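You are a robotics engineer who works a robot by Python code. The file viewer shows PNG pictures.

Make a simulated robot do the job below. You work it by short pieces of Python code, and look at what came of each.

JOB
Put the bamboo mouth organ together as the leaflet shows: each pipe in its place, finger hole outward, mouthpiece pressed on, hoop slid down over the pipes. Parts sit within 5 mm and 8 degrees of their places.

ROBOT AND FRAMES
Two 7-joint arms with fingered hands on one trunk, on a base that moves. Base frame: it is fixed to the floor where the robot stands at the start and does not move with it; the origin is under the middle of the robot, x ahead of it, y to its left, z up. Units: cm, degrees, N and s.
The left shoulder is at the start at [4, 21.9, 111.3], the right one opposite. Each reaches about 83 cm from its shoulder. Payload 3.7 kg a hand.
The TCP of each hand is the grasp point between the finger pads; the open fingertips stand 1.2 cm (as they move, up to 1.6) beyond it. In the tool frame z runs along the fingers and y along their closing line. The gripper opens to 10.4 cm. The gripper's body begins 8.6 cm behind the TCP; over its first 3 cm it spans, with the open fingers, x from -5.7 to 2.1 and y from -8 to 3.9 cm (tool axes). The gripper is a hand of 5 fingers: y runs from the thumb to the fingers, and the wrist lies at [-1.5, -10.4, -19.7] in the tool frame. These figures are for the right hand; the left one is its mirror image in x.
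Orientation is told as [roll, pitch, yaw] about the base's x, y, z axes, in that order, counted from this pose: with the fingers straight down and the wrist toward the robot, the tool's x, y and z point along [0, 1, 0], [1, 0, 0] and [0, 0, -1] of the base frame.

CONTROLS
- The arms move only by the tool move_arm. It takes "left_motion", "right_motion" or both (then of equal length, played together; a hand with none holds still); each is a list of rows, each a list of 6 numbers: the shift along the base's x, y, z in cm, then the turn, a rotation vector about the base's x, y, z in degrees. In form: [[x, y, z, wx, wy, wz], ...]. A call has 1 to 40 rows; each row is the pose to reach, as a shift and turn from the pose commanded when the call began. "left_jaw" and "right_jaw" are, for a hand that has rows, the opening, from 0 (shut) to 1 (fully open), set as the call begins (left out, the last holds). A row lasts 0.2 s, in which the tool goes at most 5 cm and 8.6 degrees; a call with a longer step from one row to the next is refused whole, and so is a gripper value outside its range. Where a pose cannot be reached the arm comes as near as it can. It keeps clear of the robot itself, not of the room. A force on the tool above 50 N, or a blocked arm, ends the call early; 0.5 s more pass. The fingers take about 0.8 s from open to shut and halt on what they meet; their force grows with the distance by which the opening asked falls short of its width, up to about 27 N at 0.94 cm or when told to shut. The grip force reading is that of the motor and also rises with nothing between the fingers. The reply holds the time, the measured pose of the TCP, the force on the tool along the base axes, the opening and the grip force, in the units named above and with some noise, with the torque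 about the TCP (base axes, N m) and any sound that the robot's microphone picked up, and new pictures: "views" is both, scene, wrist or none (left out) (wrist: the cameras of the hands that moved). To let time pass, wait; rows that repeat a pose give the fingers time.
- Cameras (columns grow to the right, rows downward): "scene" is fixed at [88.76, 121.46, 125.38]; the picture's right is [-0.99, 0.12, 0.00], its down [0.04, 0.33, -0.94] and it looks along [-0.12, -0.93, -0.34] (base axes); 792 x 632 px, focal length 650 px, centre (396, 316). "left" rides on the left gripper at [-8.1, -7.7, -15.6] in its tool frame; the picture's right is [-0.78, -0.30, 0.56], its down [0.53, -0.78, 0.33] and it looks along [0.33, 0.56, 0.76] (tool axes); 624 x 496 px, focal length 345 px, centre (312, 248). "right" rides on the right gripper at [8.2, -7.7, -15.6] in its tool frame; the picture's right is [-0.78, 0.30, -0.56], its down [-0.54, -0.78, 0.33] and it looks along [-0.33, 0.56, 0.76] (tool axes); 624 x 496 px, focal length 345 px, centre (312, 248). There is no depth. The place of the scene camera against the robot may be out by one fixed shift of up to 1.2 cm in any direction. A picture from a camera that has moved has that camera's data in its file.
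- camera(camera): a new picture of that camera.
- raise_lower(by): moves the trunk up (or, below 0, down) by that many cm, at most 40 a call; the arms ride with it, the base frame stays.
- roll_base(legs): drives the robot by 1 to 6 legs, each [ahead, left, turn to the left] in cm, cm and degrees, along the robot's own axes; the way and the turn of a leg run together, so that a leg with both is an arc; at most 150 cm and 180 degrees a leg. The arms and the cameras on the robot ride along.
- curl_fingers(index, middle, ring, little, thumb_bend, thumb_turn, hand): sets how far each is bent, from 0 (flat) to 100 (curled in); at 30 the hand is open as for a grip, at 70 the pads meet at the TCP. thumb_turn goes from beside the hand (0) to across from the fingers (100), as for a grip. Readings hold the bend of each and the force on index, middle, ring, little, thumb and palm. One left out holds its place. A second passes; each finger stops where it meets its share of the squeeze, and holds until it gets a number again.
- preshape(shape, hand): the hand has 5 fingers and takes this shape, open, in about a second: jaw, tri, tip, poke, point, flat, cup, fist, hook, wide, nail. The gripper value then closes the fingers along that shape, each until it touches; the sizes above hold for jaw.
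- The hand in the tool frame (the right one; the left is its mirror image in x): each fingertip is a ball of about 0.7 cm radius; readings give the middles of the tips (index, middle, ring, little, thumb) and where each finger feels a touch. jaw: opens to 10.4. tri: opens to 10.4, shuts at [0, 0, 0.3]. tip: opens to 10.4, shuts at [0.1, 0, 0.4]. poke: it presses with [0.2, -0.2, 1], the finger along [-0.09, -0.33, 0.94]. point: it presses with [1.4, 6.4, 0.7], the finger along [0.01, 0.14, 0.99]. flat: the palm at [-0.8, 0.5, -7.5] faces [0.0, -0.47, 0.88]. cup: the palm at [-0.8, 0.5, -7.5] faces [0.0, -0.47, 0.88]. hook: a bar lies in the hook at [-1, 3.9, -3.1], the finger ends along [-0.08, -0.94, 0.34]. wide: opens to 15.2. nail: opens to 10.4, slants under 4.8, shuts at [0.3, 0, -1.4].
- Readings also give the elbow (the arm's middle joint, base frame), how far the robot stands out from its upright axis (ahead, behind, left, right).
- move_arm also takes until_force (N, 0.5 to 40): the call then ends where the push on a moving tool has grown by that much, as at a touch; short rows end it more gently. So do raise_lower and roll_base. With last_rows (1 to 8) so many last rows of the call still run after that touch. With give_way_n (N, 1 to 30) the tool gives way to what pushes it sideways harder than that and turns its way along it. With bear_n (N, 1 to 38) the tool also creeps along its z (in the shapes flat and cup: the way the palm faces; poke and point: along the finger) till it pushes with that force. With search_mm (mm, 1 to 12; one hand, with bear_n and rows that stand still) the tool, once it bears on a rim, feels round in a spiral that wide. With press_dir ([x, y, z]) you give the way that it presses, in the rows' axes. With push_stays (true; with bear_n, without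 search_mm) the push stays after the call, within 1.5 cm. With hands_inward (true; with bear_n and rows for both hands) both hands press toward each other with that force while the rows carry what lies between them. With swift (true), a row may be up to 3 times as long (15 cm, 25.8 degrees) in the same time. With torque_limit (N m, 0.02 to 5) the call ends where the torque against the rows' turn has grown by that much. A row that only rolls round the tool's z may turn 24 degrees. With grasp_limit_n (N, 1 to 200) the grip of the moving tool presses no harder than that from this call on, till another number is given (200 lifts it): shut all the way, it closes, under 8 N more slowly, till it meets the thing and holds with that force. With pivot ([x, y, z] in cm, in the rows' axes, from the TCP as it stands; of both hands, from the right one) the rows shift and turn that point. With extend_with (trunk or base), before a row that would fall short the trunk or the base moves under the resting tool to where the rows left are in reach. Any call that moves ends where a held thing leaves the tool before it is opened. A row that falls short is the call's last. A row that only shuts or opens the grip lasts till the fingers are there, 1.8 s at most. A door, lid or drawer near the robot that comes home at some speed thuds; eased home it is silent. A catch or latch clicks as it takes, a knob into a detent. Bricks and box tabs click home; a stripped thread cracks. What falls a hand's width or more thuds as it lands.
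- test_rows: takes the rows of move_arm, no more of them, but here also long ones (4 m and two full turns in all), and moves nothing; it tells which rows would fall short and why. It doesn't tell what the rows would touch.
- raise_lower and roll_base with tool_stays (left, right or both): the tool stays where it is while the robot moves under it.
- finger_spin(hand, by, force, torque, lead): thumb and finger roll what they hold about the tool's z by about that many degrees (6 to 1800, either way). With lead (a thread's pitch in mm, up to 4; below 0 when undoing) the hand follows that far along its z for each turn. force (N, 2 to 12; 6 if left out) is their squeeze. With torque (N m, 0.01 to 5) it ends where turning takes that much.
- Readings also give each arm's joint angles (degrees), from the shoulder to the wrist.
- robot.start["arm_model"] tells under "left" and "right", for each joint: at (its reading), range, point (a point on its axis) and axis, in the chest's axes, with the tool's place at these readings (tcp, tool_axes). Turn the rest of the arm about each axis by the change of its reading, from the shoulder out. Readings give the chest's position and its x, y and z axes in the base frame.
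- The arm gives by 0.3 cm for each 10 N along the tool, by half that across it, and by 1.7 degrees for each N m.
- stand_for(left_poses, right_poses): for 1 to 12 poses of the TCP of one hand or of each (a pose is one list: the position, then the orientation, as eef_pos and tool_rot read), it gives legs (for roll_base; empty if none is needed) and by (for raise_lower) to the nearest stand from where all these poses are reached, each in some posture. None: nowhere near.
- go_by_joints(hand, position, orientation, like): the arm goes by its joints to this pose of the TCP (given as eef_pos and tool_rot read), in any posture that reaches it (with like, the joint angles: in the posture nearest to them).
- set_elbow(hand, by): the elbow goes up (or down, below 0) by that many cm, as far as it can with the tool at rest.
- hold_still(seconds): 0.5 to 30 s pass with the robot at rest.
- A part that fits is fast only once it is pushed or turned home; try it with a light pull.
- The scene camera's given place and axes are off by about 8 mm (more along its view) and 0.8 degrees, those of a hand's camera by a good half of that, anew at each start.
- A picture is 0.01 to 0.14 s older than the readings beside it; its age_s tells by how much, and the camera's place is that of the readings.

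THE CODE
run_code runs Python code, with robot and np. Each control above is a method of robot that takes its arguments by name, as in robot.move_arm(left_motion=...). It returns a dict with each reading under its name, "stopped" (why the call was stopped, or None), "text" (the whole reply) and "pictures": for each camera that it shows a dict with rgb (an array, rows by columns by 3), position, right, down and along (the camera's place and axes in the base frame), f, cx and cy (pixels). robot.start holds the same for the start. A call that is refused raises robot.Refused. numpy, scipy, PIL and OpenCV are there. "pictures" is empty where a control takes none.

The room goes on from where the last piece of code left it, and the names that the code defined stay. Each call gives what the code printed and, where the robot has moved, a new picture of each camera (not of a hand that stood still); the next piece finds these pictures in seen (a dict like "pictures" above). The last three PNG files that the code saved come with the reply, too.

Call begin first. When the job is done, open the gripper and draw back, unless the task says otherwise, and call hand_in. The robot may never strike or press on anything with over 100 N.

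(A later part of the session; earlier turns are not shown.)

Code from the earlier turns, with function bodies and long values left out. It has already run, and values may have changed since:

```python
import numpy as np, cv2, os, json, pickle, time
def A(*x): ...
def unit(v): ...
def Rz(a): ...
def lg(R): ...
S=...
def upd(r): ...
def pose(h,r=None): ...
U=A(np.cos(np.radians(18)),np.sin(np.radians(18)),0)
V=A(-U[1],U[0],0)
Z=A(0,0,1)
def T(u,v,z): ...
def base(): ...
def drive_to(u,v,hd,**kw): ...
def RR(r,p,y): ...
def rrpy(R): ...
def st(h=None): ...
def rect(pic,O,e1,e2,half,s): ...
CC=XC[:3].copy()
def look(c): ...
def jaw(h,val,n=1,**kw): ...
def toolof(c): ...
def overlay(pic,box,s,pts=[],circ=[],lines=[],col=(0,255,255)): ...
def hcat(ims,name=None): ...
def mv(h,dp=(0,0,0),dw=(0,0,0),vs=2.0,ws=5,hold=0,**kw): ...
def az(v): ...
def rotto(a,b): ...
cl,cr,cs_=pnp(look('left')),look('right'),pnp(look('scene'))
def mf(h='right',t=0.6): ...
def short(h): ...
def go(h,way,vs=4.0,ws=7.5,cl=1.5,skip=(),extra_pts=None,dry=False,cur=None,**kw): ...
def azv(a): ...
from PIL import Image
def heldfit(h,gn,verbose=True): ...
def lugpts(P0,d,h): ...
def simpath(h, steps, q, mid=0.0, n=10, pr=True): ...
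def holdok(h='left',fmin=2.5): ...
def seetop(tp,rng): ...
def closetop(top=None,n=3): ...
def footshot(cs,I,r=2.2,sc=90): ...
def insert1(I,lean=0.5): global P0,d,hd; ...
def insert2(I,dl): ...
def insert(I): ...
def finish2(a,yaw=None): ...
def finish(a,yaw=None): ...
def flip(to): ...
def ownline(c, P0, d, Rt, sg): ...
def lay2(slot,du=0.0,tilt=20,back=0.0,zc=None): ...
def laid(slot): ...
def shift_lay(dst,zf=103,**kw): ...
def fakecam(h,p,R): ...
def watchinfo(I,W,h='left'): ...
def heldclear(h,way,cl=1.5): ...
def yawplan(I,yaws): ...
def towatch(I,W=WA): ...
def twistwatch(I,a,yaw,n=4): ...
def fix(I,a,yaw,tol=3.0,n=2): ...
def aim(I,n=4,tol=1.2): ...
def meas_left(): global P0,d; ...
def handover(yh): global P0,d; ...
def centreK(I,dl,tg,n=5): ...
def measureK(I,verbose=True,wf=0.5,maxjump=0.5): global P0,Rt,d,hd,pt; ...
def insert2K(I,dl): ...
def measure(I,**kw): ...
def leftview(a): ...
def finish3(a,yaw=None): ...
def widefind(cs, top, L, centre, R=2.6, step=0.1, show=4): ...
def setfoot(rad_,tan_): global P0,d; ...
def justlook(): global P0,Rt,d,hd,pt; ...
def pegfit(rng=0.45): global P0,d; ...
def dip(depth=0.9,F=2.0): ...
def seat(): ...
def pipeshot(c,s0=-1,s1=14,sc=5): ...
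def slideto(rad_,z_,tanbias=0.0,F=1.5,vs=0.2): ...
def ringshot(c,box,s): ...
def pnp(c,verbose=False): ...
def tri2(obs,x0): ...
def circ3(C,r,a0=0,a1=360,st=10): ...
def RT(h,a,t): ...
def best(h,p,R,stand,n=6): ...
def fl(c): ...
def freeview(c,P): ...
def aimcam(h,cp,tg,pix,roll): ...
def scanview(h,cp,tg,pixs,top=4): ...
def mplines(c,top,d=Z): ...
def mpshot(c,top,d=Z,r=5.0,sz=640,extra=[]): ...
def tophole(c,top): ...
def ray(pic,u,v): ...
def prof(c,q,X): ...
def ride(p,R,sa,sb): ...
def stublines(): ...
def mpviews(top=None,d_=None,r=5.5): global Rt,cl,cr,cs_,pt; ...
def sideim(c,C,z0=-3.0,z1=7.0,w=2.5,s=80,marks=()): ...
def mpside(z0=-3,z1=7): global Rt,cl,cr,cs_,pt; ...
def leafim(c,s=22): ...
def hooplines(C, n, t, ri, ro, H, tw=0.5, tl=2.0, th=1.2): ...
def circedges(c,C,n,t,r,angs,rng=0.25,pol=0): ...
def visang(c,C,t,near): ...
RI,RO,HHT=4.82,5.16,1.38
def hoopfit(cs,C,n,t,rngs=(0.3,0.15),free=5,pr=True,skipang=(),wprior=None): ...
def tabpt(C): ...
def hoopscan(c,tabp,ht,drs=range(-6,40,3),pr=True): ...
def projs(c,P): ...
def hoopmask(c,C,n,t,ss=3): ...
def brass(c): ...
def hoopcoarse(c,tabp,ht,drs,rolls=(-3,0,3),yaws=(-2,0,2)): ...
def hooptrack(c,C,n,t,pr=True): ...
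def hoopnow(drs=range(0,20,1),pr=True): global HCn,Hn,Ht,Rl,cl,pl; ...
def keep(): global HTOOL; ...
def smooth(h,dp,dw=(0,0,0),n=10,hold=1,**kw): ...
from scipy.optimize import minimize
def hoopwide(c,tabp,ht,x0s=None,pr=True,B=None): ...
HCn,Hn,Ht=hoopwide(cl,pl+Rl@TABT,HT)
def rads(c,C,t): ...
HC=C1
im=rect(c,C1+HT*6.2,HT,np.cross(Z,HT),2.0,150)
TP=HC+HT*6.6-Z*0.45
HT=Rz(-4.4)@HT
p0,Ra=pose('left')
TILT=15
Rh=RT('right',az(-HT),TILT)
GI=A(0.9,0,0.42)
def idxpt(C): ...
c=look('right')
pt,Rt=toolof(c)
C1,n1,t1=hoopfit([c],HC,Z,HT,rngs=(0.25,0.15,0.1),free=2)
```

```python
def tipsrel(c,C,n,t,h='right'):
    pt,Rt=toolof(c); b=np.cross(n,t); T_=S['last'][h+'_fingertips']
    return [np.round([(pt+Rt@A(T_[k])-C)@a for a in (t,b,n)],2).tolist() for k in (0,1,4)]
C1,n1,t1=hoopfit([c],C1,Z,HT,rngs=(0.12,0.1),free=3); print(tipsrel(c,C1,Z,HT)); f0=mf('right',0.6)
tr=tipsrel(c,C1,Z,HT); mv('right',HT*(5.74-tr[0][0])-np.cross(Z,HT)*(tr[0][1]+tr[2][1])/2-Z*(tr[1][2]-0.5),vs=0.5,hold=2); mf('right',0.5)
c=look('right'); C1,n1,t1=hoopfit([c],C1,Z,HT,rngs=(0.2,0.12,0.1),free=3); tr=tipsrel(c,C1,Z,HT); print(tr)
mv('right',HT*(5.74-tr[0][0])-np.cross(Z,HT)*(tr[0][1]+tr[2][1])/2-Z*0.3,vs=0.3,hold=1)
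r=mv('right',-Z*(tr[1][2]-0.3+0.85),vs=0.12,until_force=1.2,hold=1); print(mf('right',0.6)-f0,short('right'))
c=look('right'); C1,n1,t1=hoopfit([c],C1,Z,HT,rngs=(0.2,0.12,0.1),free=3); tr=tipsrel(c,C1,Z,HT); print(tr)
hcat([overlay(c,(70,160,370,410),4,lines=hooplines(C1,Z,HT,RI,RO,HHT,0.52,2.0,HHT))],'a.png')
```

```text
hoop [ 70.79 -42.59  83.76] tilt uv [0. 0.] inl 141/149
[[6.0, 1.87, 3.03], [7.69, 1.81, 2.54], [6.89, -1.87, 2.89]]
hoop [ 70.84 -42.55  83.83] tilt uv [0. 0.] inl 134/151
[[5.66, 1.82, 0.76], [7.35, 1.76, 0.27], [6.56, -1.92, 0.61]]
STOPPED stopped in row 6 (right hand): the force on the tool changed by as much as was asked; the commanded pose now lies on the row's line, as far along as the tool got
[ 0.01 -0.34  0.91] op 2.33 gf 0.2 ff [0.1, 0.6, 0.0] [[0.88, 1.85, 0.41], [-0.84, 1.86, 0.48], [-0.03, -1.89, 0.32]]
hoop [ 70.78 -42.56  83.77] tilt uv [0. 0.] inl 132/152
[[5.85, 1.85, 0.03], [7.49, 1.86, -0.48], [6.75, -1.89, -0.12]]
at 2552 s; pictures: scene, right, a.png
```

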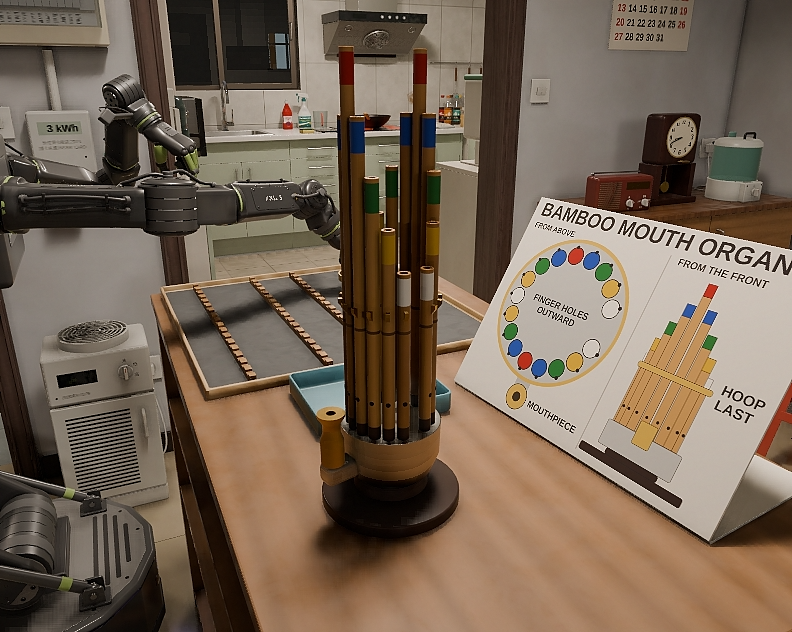

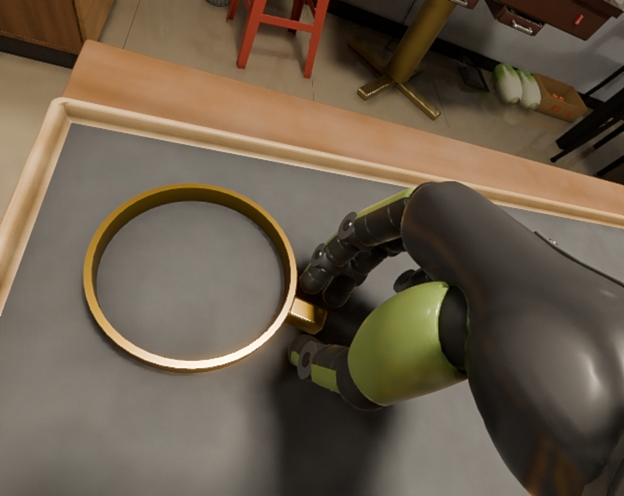

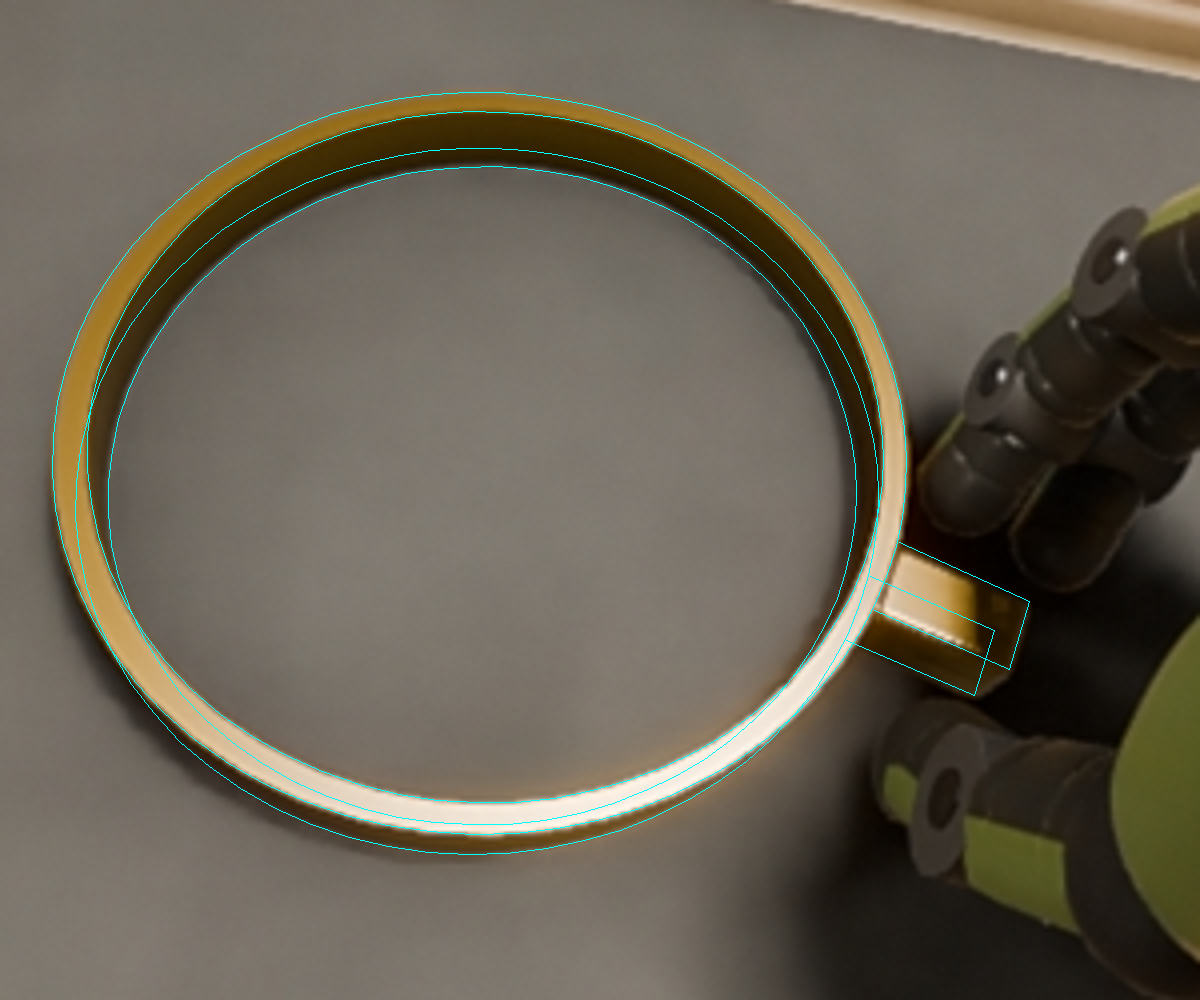

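```python
pt,Rt=pose('right'); w=lg(RT('right',az(-HT),9)@RT('right',az(-HT),15).T)
mv('right',Z*0.25,hold=0); mv('right',-HT*0.17,dw=w,ws=1.5,hold=2); mf('right',0.5)
r=mv('right',-Z*0.6,vs=0.1,until_force=1.2,hold=1); print(mf('right',0.6)-f0,short('right'))
c=look('right'); C1,n1,t1=hoopfit([c],C1,Z,HT,rngs=(0.25,0.12,0.1),free=3); tr=tipsrel(c,C1,Z,HT); print(tr,rrpy(pose('right')[1]))
hcat([overlay(c,(70,160,370,410),4,lines=hooplines(C1,Z,HT,RI,RO,HHT,0.52,2.0,HHT))],'a.png')
```

```text
STOPPED stopped in row 6 (right hand): the force on the tool changed by as much as was asked; the commanded pose now lies on the row's line, as far along as the tool got
[0.1  0.19 1.5 ] op 2.30 gf 0.0 ff [0.2, 1.5, 0.1] [[0.88, 1.85, 0.41], [-0.92, 1.75, 0.42], [-0.03, -1.89, 0.32]]
hoop [ 70.9  -42.56  83.89] tilt uv [0. 0.] inl 136/150
[[5.6, 1.82, -0.15], [7.37, 1.72, -0.43], [6.51, -1.92, -0.18]] [  8.8   0.2 -21. ]
at 2557 s; pictures: scene, right, a.png
```

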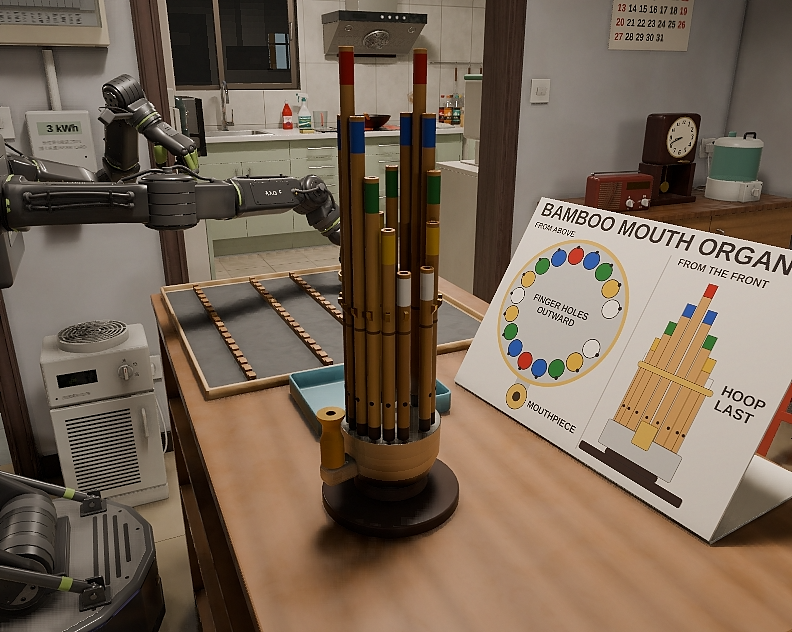

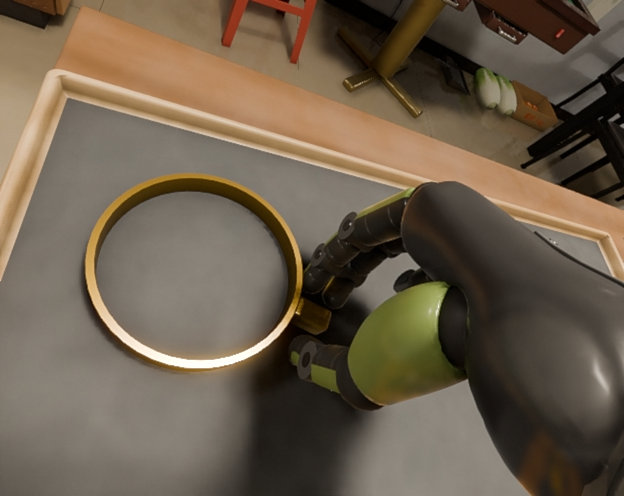

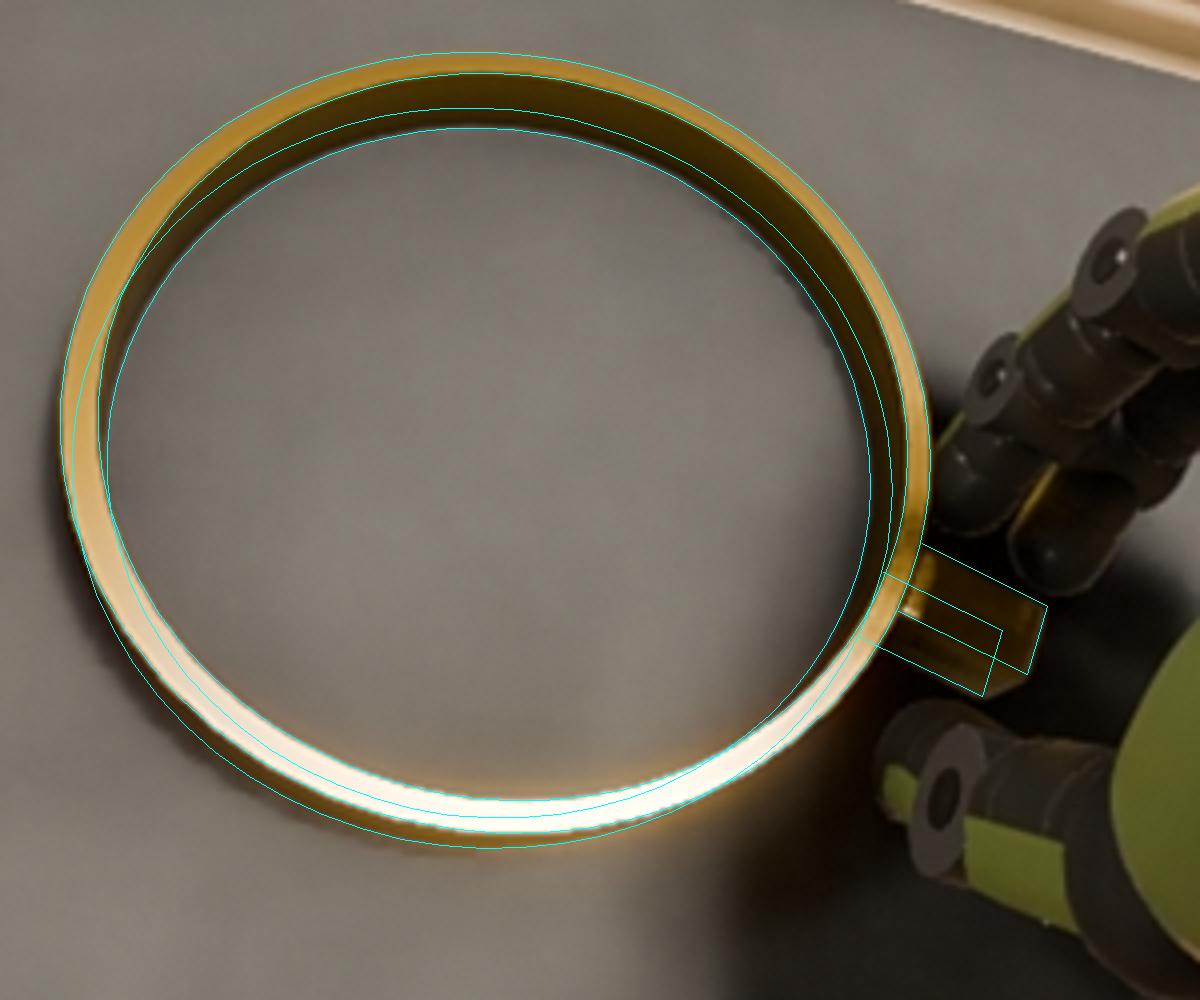

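```python
mv('right',Z*0.06,hold=1)
for g in (6,12):
    jaw('right',0,n=4,grasp_limit_n=g); F=mf('right',0.8)-f0; print(short('right'),F,S['last']['right_touch'])
    c=look('right'); C1,n1,t1=hoopfit([c],C1,Z,HT,rngs=(0.25,0.15,0.1)); print(tipsrel(c,C1,n1,t1))
hcat([overlay(c,(70,160,370,410),4,lines=hooplines(C1,n1,t1,RI,RO,HHT,0.52,2.0,HHT))],'a.png')
```

```text
op 0.79 gf 6.2 ff [2.5, 3.4, 5.9] [[0.91, 1.13, 0.44], [-0.85, 0.95, 0.39], [-0.02, -1.13, 0.32]] [ 0.21 -0.56  0.52] [[0.87, 0.54, 0.4], [-0.7, 0.58, 0.42], None, None, [-0.02, -0.57, 0.25]]
hoop [ 70.87 -42.63  83.89] tilt uv [ 0.4 -0.3] inl 136/149
[[5.68, 1.15, -0.16], [7.43, 0.96, -0.38], [6.61, -1.12, -0.15]]
op 0.69 gf 12.2 ff [4.7, 5.6, 10.6] [[0.88, 0.99, 0.41], [-0.85, 0.95, 0.39], [-0.02, -1.13, 0.32]] [-0.07  0.12  0.36] [[0.89, 0.63, 0.36], [-0.63, 0.51, 0.46], None, None, [-0.04, -0.71, 0.23]]
hoop [ 70.87 -42.63  83.89] tilt uv [ 0.4 -0.3] inl 136/149
[[5.73, 1.02, -0.14], [7.44, 0.97, -0.39], [6.63, -1.1, -0.17]]
at 2563 s; pictures: scene, right, a.png
```

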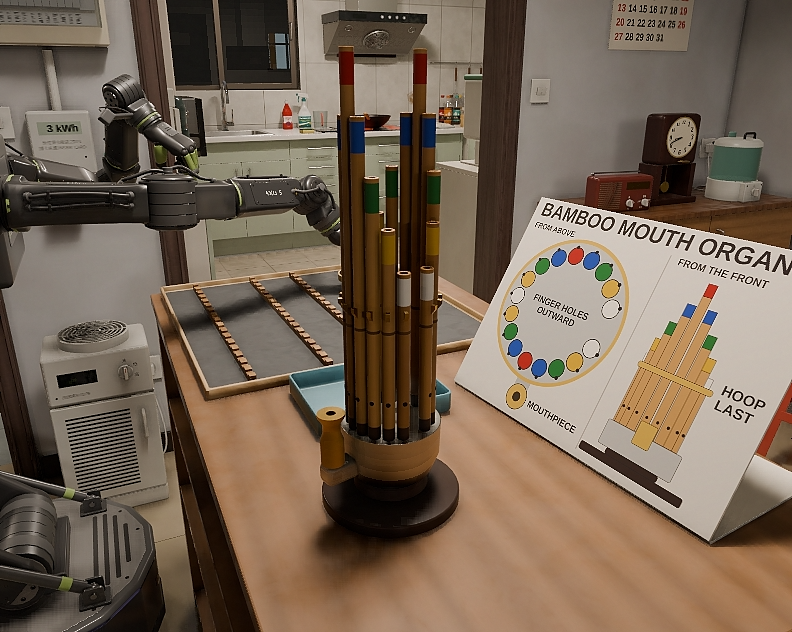

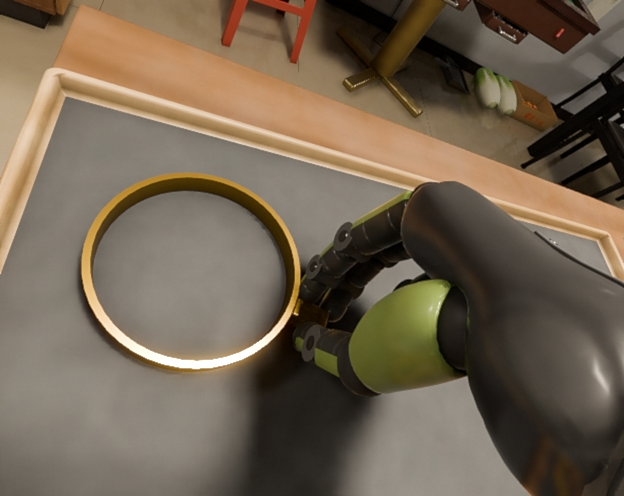

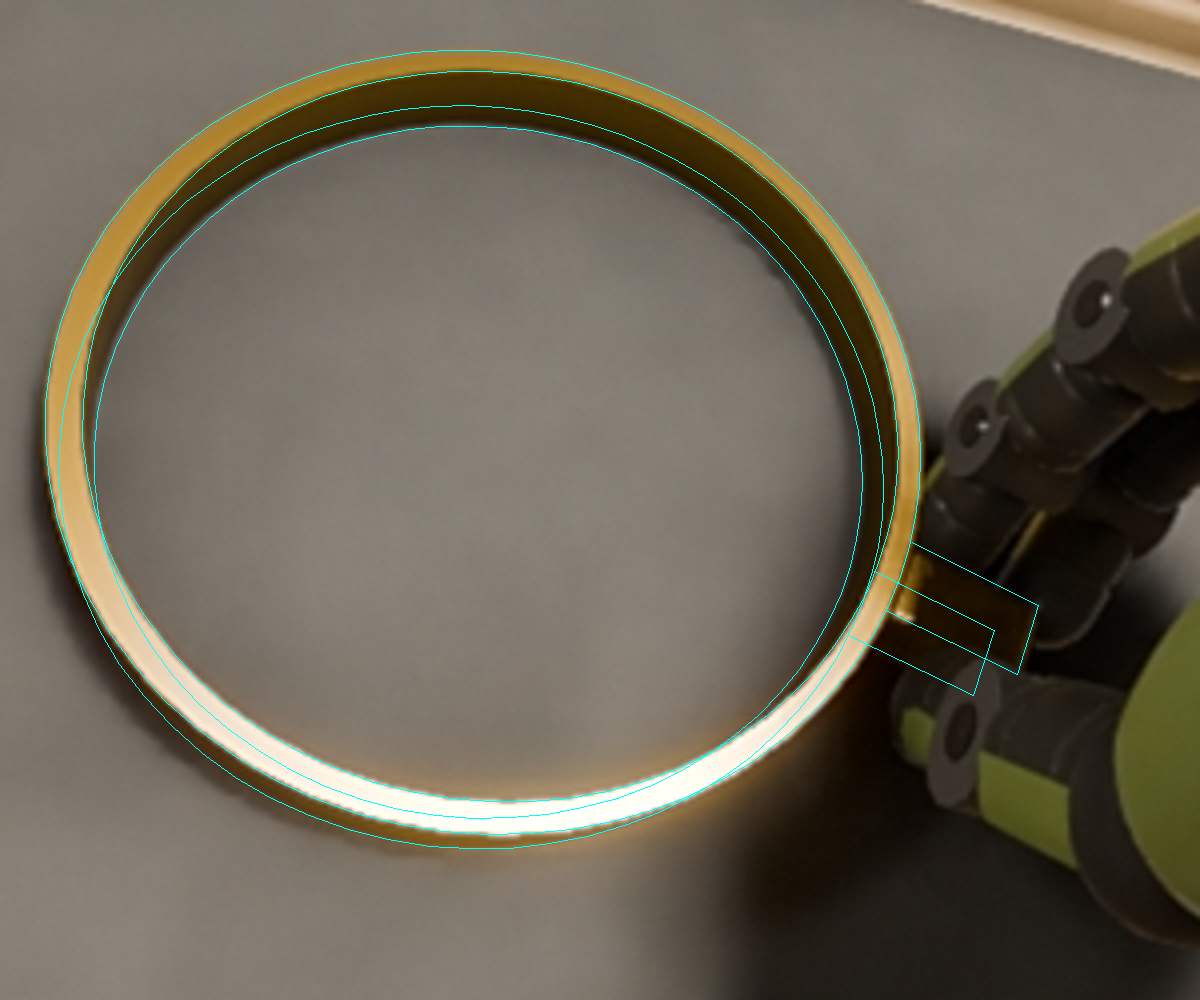

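```python
pt,Rt=toolof(c); HTOOL=(Rt.T@(C1-pt),Rt.T@n1,Rt.T@t1); HTOOL0=HTOOL; HN0=Rt.T@n1
def hoopR(pr=True,wide=False,**kw):
    global HCn,Hn,Ht,cr,pt,Rt,HTOOL
    cr=look('right'); pt,Rt=toolof(cr); Cm,nm,tm=pt+Rt@HTOOL[0],Rt@HTOOL[1],Rt@HTOOL[2]
    if wide: HCn,Hn,Ht=hoopwide(cr,Cm+tm*(RO+1.12)-nm*0.52,unit(tm*A(1,1,0)))
    else: HCn,Hn,Ht=hoopfit([cr],Cm,nm,tm,rngs=(0.15,0.12,0.1),pr=pr,**kw)
    HTOOL=(Rt.T@(HCn-pt),Rt.T@Hn,Rt.T@Ht); dn=HTOOL[1]
    if pr: print('  in tool: droop %.1f roll %.1f'%(np.degrees(-dn@HTOOL0[2]),np.degrees(dn@np.cross(HTOOL0[1],HTOOL0[2]))),'centre change',(HTOOL[0]-HTOOL0[0]).round(2),short('right'))
mv('right',Z*0.5,vs=0.12,hold=2); mf('right',0.5); hoopR(wide=True)
mv('right',Z*0.7,vs=0.15,hold=2); mf('right',0.5); hoopR(wide=True); print('far end z %.2f'%(HCn-RO*Ht-HHT*Hn)[2])
hcat([overlay(cr,(70,160,370,410),4,lines=hooplines(HCn,Hn,Ht,RI,RO,HHT,0.52,2.0,HHT))],'a.png')
```

```text
wide -3996 [1.  1.8 0.8 0.4 0.6 0.5]
hoop [ 70.9  -42.63  84.06] tilt uv [-1.2 -1.9] inl 130/150
  in tool: droop 2.0 roll 1.0 centre change [-0.03 -0.06  0.23] op 0.68 gf 11.9 ff [4.4, 7.1, 11.2] [[0.83, 1.05, 0.42], [-0.78, 1.04, 0.39], [-0.02, -1.13, 0.32]]
wide -3853 [3.9 1.3 0.3 0.  0.1 0.2]
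hoop [ 70.95 -42.67  84.4 ] tilt uv [-2.2 -3.8] inl 132/151
  in tool: droop 4.1 roll 1.2 centre change [-0.06 -0.05  0.49] op 0.68 gf 12.2 ff [4.4, 7.0, 11.1] [[0.83, 1.05, 0.42], [-0.78, 1.04, 0.39], [-0.02, -1.13, 0.32]]
far end z 82.64
at 2567 s; pictures: scene, right, a.png
```

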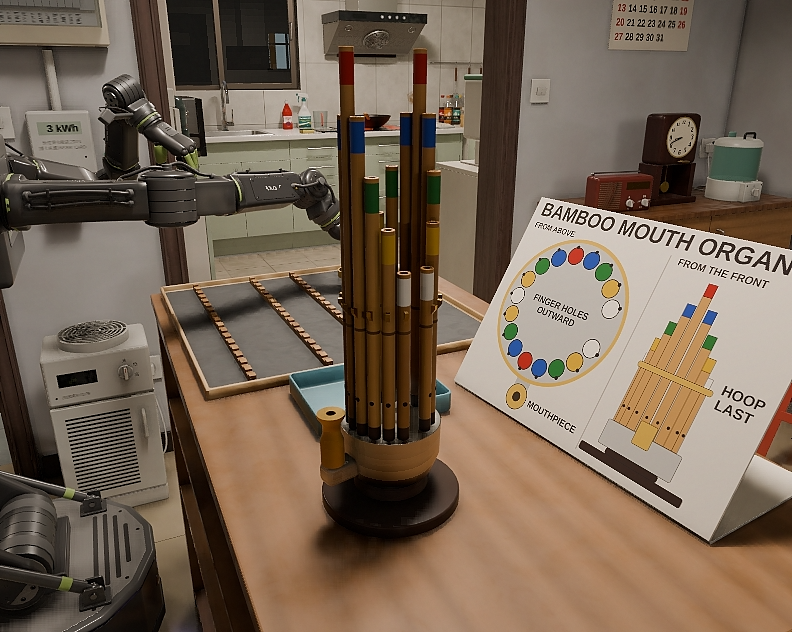

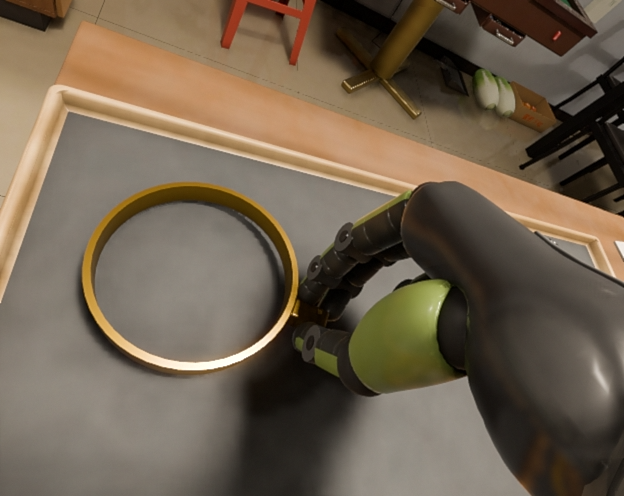

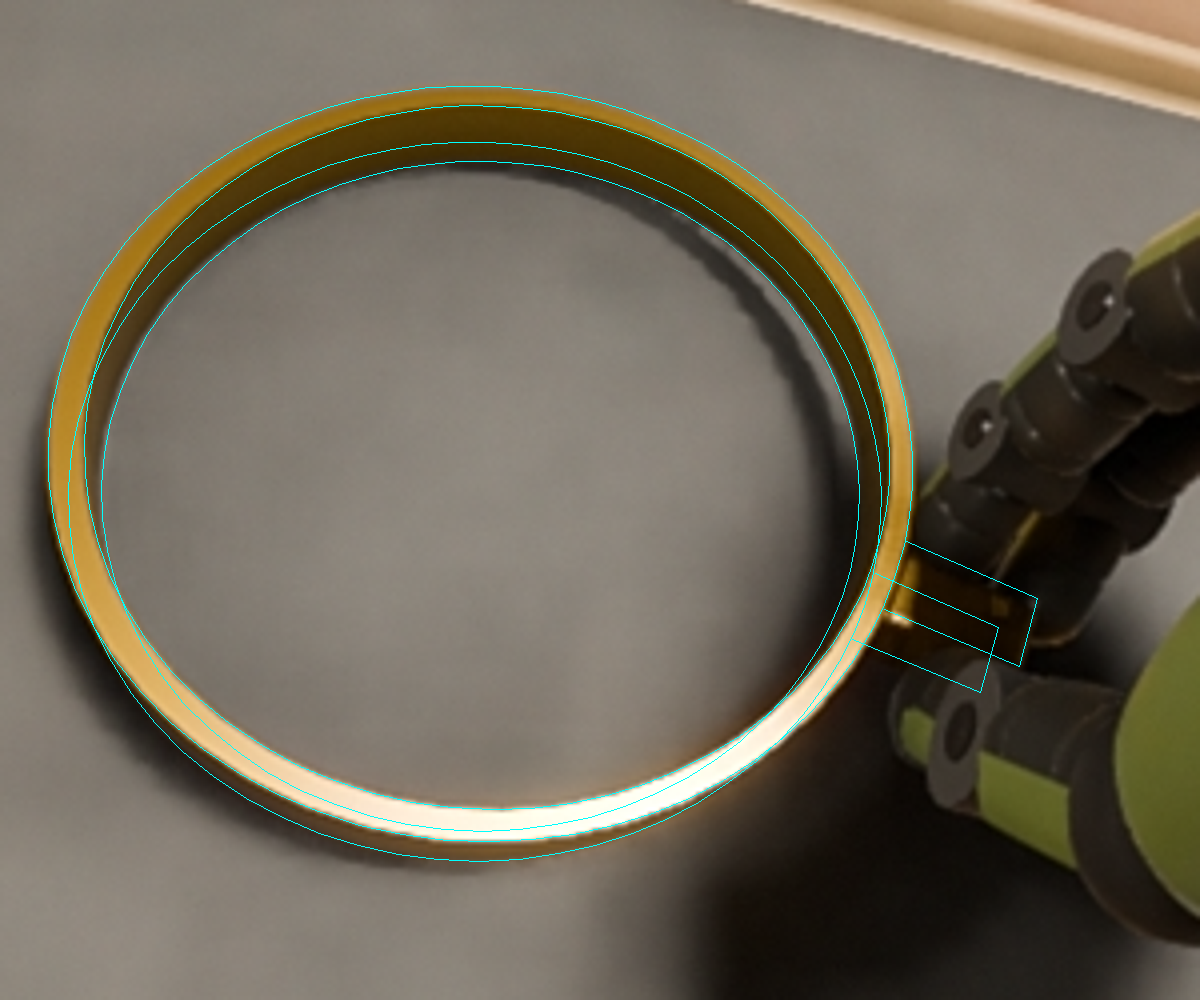

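```python
mv('right',Z*0.6,vs=0.15,hold=2); mf('right',0.5); hoopR(); print('far end z %.2f'%(HCn-RO*Ht-HHT*Hn)[2])
for k in range(10):
    mf('right',3); H0=HTOOL; hoopR(pr=False); dn=HTOOL[1]
    print('%.0f droop %.1f roll %.1f'%(S['last']['t'],np.degrees(-dn@HTOOL0[2]),np.degrees(dn@np.cross(HTOOL0[1],HTOOL0[2]))),(HTOOL[0]-HTOOL0[0]).round(2),'far %.2f'%(HCn-RO*Ht-HHT*Hn)[2],short('right'))
    if np.linalg.norm(H0[0]-HTOOL[0])>0.15: break
hcat([overlay(cr,(70,160,370,410),4,lines=hooplines(HCn,Hn,Ht,RI,RO,HHT,0.52,2.0,HHT))],'a.png')
```

```text
hoop [ 70.92 -42.71  84.99] tilt uv [-2.4 -4. ] inl 131/151
  in tool: droop 4.3 roll 1.3 centre change [-0.06 -0.06  0.5 ] op 0.68 gf 12.2 ff [4.4, 7.1, 11.2] [[0.83, 1.05, 0.42], [-0.78, 1.04, 0.39], [-0.02, -1.13, 0.32]]
far end z 83.20
2571 droop 5.1 roll 0.9 [-0.07 -0.08  0.56] far 83.07 op 0.78 gf 11.8 ff [3.7, 7.5, 11.1] [[0.9, 1.02, 0.43], [-0.82, 0.98, 0.24], [-0.02, -1.13, 0.32]]
2574 droop 5.2 roll 0.9 [-0.07 -0.08  0.58] far 83.04 op 0.77 gf 11.6 ff [3.8, 7.4, 10.9] [[0.9, 1.02, 0.43], [-0.82, 0.98, 0.24], [-0.02, -1.13, 0.32]]
2577 droop 5.2 roll 1.0 [-0.07 -0.08  0.57] far 83.04 op 0.77 gf 11.9 ff [3.8, 7.3, 11.0] [[0.9, 1.02, 0.43], [-0.82, 0.98, 0.24], [-0.02, -1.13, 0.32]]
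2580 droop 5.2 roll 1.0 [-0.07 -0.08  0.57] far 83.04 op 0.77 gf 12.1 ff [3.7, 7.4, 11.0] [[0.9, 1.02, 0.43], [-0.82, 0.98, 0.24], [-0.02, -1.13, 0.32]]
2583 droop 5.2 roll 1.0 [-0.07 -0.08  0.57] far 83.04 op 0.77 gf 12.0 ff [3.8, 7.3, 11.0] [[0.9, 1.02, 0.43], [-0.82, 0.98, 0.24], [-0.02, -1.13, 0.32]]
2586 droop 6.3 roll 4.1 [-0.09 -0.12  0.17] far 83.34 op 0.83 gf 11.9 ff [3.8, 6.8, 10.6] [[0.91, 1.16, 0.4], [-0.89, 0.91, 0.33], [0.08, -1.13, 0.27]]
at 2586 s; pictures: scene, right, a.png
```

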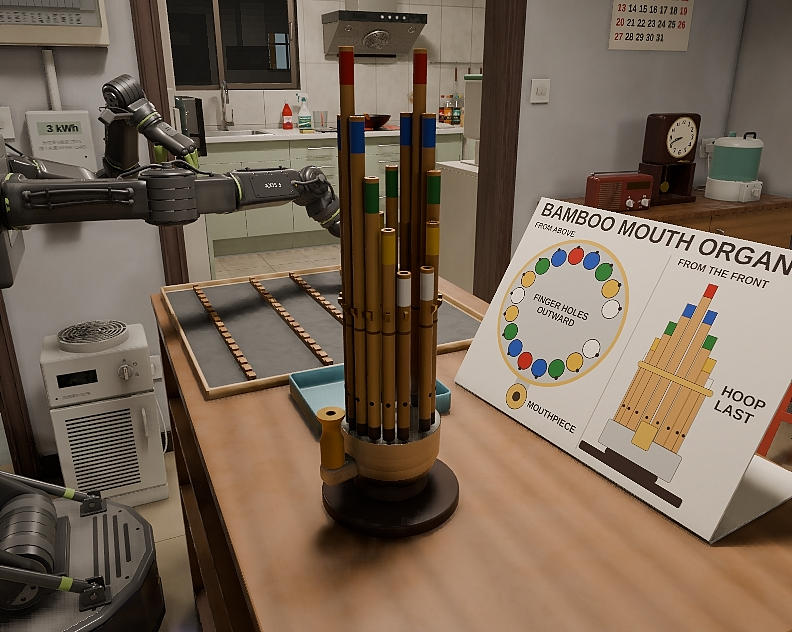

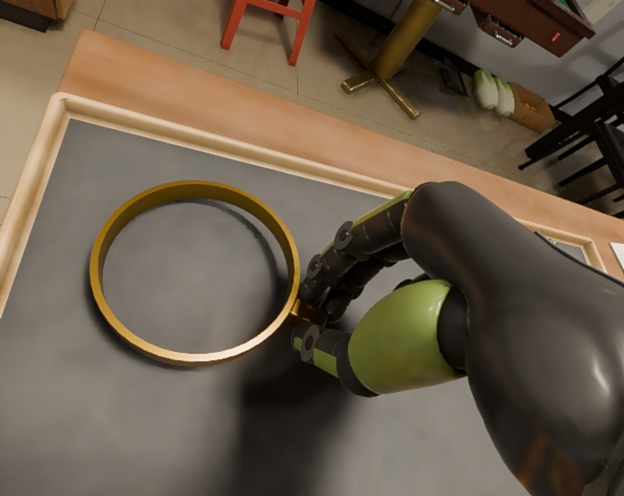

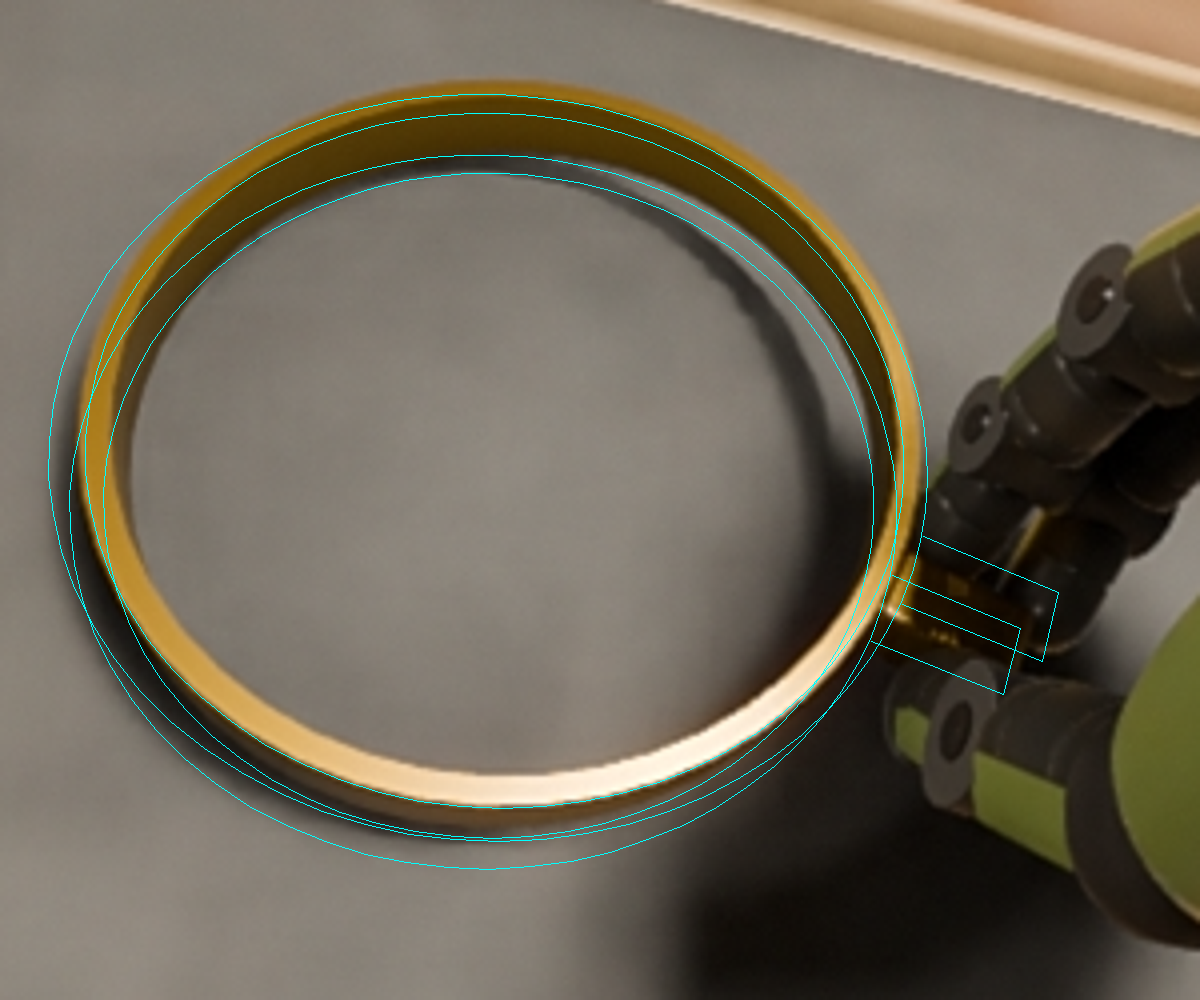

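```python
def hoopstate():
    dn=HTOOL[1]; tt=(pt+Rt@A(0,0,0.35)-HCn); 
    return 'droop %.1f roll %.1f'%(np.degrees(-dn@HTOOL0[2]),np.degrees(dn@np.cross(HTOOL0[1],HTOOL0[2])))+' dC '+str((HTOOL[0]-HTOOL0[0]).round(2))+' far %.2f'%(HCn-RO*Ht-HHT*Hn)[2]
_hw=hoopwide
def hoopwide(c,tabp,ht,pr=False): return _hw(c,tabp,ht,pr=pr)
HTOOL=HTOOL0; hoopR(pr=False,wide=True); print(hoopstate())
for k in range(12):
    mf('right',2.5); H0=HTOOL; HTOOL=HTOOL0; hoopR(pr=False,wide=True)
    print('%.0f'%S['last']['t'],hoopstate(),short('right'))
    if min(S['last']['right_finger forces'][:2])<1.0: break
hcat([overlay(cr,(70,160,370,410),4,lines=hooplines(HCn,Hn,Ht,RI,RO,HHT,0.52,2.0,HHT))],'a.png')
```

```text
droop 6.6 roll 0.5 dC [-0.09  0.38  0.74] far 82.76
2589 droop 6.4 roll 0.4 dC [-0.1   0.26  0.71] far 82.79 op 0.83 gf 12.1 ff [3.7, 7.4, 10.9] [[0.91, 1.16, 0.4], [-0.89, 0.91, 0.33], [0.08, -1.13, 0.27]]
2591 droop 7.1 roll 1.5 dC [-0.18 -0.06  0.82] far 82.62 op 0.81 gf 11.7 ff [3.7, 7.4, 10.9] [[0.87, 1.05, 0.3], [-1.01, 0.88, 0.31], [-0.12, -1.18, 0.32]]
2594 droop 7.1 roll 1.5 dC [-0.18 -0.06  0.82] far 82.61 op 0.81 gf 12.0 ff [3.6, 7.3, 10.9] [[0.87, 1.05, 0.3], [-1.01, 0.88, 0.31], [-0.12, -1.18, 0.32]]
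2596 droop 7.1 roll 1.5 dC [-0.18 -0.06  0.82] far 82.61 op 0.81 gf 12.0 ff [3.7, 7.4, 10.8] [[0.87, 1.05, 0.3], [-1.01, 0.88, 0.31], [-0.12, -1.18, 0.32]]
2599 droop 7.1 roll 1.5 dC [-0.18 -0.06  0.82] far 82.62 op 0.81 gf 12.0 ff [3.7, 7.2, 10.9] [[0.87, 1.05, 0.3], [-1.01, 0.88, 0.31], [-0.12, -1.18, 0.32]]
2601 droop 7.7 roll 1.7 dC [-0.17 -0.22  0.89] far 82.50 op 0.74 gf 12.1 ff [4.1, 7.1, 11.2] [[0.85, 0.96, 0.35], [-0.94, 0.84, 0.35], [-0.12, -1.18, 0.32]]
2604 droop 7.3 roll 1.7 dC [-0.16 -0.02  0.84] far 82.59 op 0.76 gf 12.2 ff [4.6, 6.7, 11.1] [[0.85, 1.02, 0.28], [-0.94, 0.84, 0.35], [-0.12, -1.18, 0.32]]
2606 droop 7.1 roll 1.5 dC [-0.18 -0.11  0.83] far 82.61 op 0.76 gf 12.1 ff [4.5, 7.4, 11.5] [[0.85, 1.02, 0.28], [-0.94, 0.84, 0.35], [-0.12, -1.18, 0.32]]
2609 droop 7.1 roll 1.6 dC [-0.18 -0.11  0.83] far 82.61 op 0.76 gf 11.9 ff [4.5, 7.4, 11.3] [[0.85, 1.02, 0.28], [-0.94, 0.84, 0.35], [-0.12, -1.18, 0.32]]
2611 droop 7.1 roll 1.5 dC [-0.18 -0.11  0.83] far 82.61 op 0.76 gf 11.6 ff [4.6, 7.3, 11.4] [[0.85, 1.02, 0.28], [-0.94, 0.84, 0.35], [-0.12, -1.18, 0.32]]
2614 droop 7.6 roll 1.9 dC [-0.19 -0.06  0.89] far 82.50 op 0.75 gf 11.8 ff [3.8, 7.6, 11.0] [[0.81, 1.04, 0.44], [-0.94, 0.84, 0.35], [-0.12, -1.18, 0.32]]
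2616 droop 7.7 roll 1.9 dC [-0.19 -0.06  0.9 ] far 82.49 op 0.75 gf 11.6 ff [3.9, 7.4, 11.0] [[0.81, 1.04, 0.44], [-0.94, 0.84, 0.35], [-0.12, -1.18, 0.32]]
at 2616 s; pictures: scene, a.png
```

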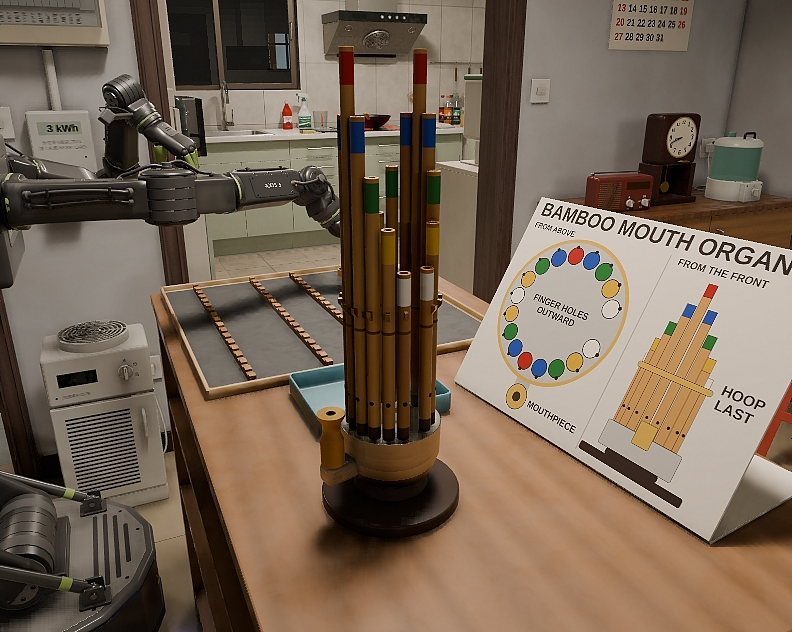

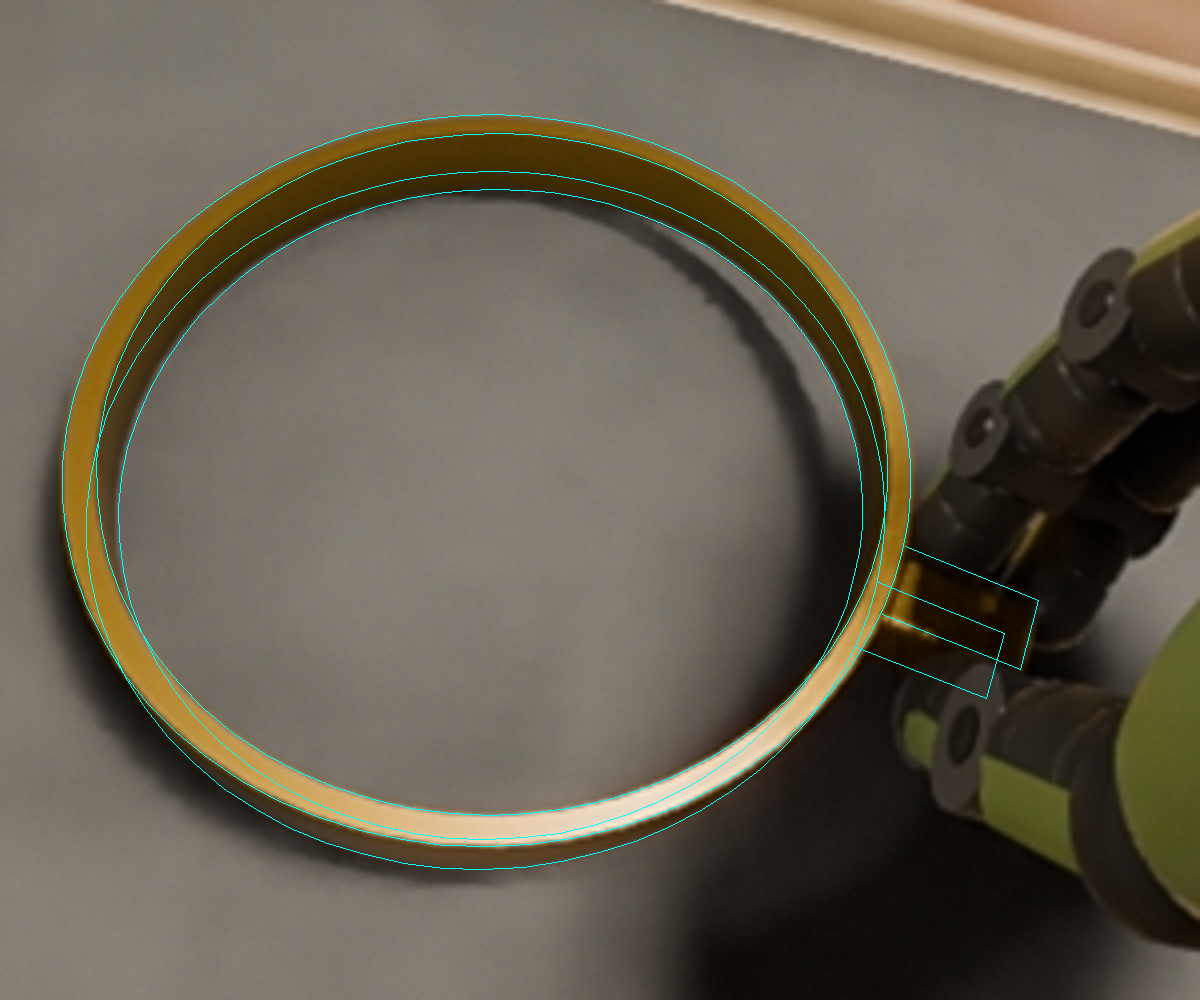

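```python
def hoopwide(c,tabp,ht,pr=False,x0=None):
    B=cv2.GaussianBlur(brass(c)-0.5,(0,0),1.5)
    def mk(x):
        h_=Rz(x[2])@ht; n_=unit(Z-np.tan(np.radians(x[0]))*h_+np.tan(np.radians(x[1]))*np.cross(Z,h_)); t_=unit(h_-n_*(h_@n_)); return tabp+x[3:6]*0.1-t_*(RO+1.12)+n_*0.52,n_,t_
    f=lambda x:-(hoopmask(c,*mk(x),1)*B).sum()+4*(x[3:6]**2).sum()
    g=sorted([(f(A(a,b_,y,0,0,0)),a,b_,y) for a in range(-6,16,3) for b_ in (-4,0,4) for y in range(-8,9,2)])[0]
    so=minimize(f,A(*g[1:],0,0,0),method='Nelder-Mead',options=dict(initial_simplex=A(*g[1:],0,0,0)+np.r_[np.zeros((1,6)),np.eye(6)*1.5],maxfev=120,xatol=0.2,fatol=2))
    return hoopfit([c],*mk(so.x),rngs=(0.15,0.12,0.1),pr=pr)
smooth('right',Z*0.3,dw=rotto(Hn,Z),n=10); mf('right',0.5); hoopR(pr=False,wide=True); print(hoopstate(),rrpy(Rt))
for k in range(14):
    mf('right',5); hoopR(pr=False,wide=True)
    print('%.0f'%S['last']['t'],hoopstate(),short('right'))
    if min(S['last']['right_finger forces'][:2])<1.0 or (HCn-RO*Ht-HHT*Hn)[2]<82.7: break
print(S['last']['right_touch'],tipsrel(cr,HCn,Hn,Ht))
hcat([overlay(cr,(70,160,370,410),4,lines=hooplines(HCn,Hn,Ht,RI,RO,HHT,0.52,2.0,HHT))],'a.png')
```

```text
droop 7.8 roll 2.0 dC [-0.2  -0.07  0.93] far 84.38 [ 16.71  -1.5  -21.04]
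2624 droop 7.8 roll 2.0 dC [-0.2  -0.07  0.93] far 84.37 op 0.75 gf 12.1 ff [3.7, 7.5, 10.9] [[0.81, 1.04, 0.44], [-0.94, 0.84, 0.35], [-0.12, -1.18, 0.32]]
2629 droop 7.8 roll 2.0 dC [-0.2  -0.07  0.92] far 84.37 op 0.75 gf 11.7 ff [3.7, 7.5, 10.9] [[0.81, 1.04, 0.44], [-0.94, 0.84, 0.35], [-0.12, -1.18, 0.32]]
2634 droop 7.7 roll 1.4 dC [-0.14 -0.21  0.9 ] far 84.42 op 0.76 gf 11.8 ff [3.3, 8.2, 11.2] [[0.93, 0.98, 0.34], [-0.79, 0.92, 0.3], [-0.12, -1.18, 0.32]]
2639 droop 8.2 roll 1.7 dC [-0.12  0.01  0.96] far 84.33 op 0.77 gf 11.9 ff [3.6, 7.4, 10.7] [[0.93, 0.98, 0.34], [-0.79, 0.92, 0.3], [0.1, -1.29, 0.31]]
2644 droop 10.4 roll 2.5 dC [-0.19 -0.02  1.24] far 83.84 op 0.74 gf 11.9 ff [3.2, 7.7, 10.6] [[0.91, 0.98, 0.38], [-0.79, 0.92, 0.3], [0.1, -1.29, 0.31]]
2649 droop 9.6 roll 2.7 dC [-0.15 -0.04  1.17] far 83.99 op 0.67 gf 12.2 ff [3.6, 8.0, 11.4] [[0.91, 0.98, 0.38], [-0.79, 0.92, 0.3], [0.1, -1.29, 0.31]]
2654 droop 10.0 roll 3.0 dC [-0.18  0.09  1.21] far 83.92 op 0.68 gf 12.1 ff [3.7, 7.9, 11.2] [[0.92, 1.08, 0.48], [-0.79, 0.92, 0.3], [0.1, -1.29, 0.31]]
2659 droop 8.6 roll 2.2 dC [-0.13 -0.01  1.03] far 84.22 op 0.78 gf 12.0 ff [3.5, 7.5, 10.7] [[0.86, 0.99, 0.29], [-0.79, 0.92, 0.3], [0.1, -1.29, 0.31]]
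2664 droop 8.7 roll 2.2 dC [-0.13 -0.01  1.03] far 84.22 op 0.78 gf 12.2 ff [3.5, 7.4, 10.7] [[0.86, 0.99, 0.29], [-0.79, 0.92, 0.3], [0.1, -1.29, 0.31]]
2669 droop 8.7 roll 2.1 dC [-0.13 -0.01  1.04] far 84.21 op 0.78 gf 12.3 ff [3.4, 7.5, 10.7] [[0.86, 0.99, 0.29], [-0.79, 0.92, 0.3], [0.1, -1.29, 0.31]]
2674 droop 8.7 roll 2.2 dC [-0.14 -0.01  1.03] far 84.22 op 0.78 gf 11.9 ff [3.5, 7.6, 10.8] [[0.86, 0.99, 0.29], [-0.79, 0.92, 0.3], [0.1, -1.29, 0.31]]
2679 droop 8.7 roll 2.2 dC [-0.14 -0.01  1.03] far 84.21 op 0.78 gf 11.8 ff [3.6, 7.5, 10.6] [[0.86, 0.99, 0.29], [-0.79, 0.92, 0.3], [0.1, -1.29, 0.31]]
2684 droop 16.7 roll 10.4 dC [-0.35 -1.2   1.95] far 82.66 op 0.49 gf 11.7 ff [4.0, 8.6, 9.0] [[0.88, 1.09, 0.44], [-0.92, 0.91, 0.54], [0.04, -0.99, 0.27]]
[[0.83, 0.63, 0.56], [-0.59, 0.78, 0.92], None, None, [0.08, -0.45, 0.38]] [[6.24, 1.35, 0.45], [7.79, 1.09, -0.45], [6.76, -0.76, -0.11]]
at 2684 s; pictures: scene, right, a.png
```

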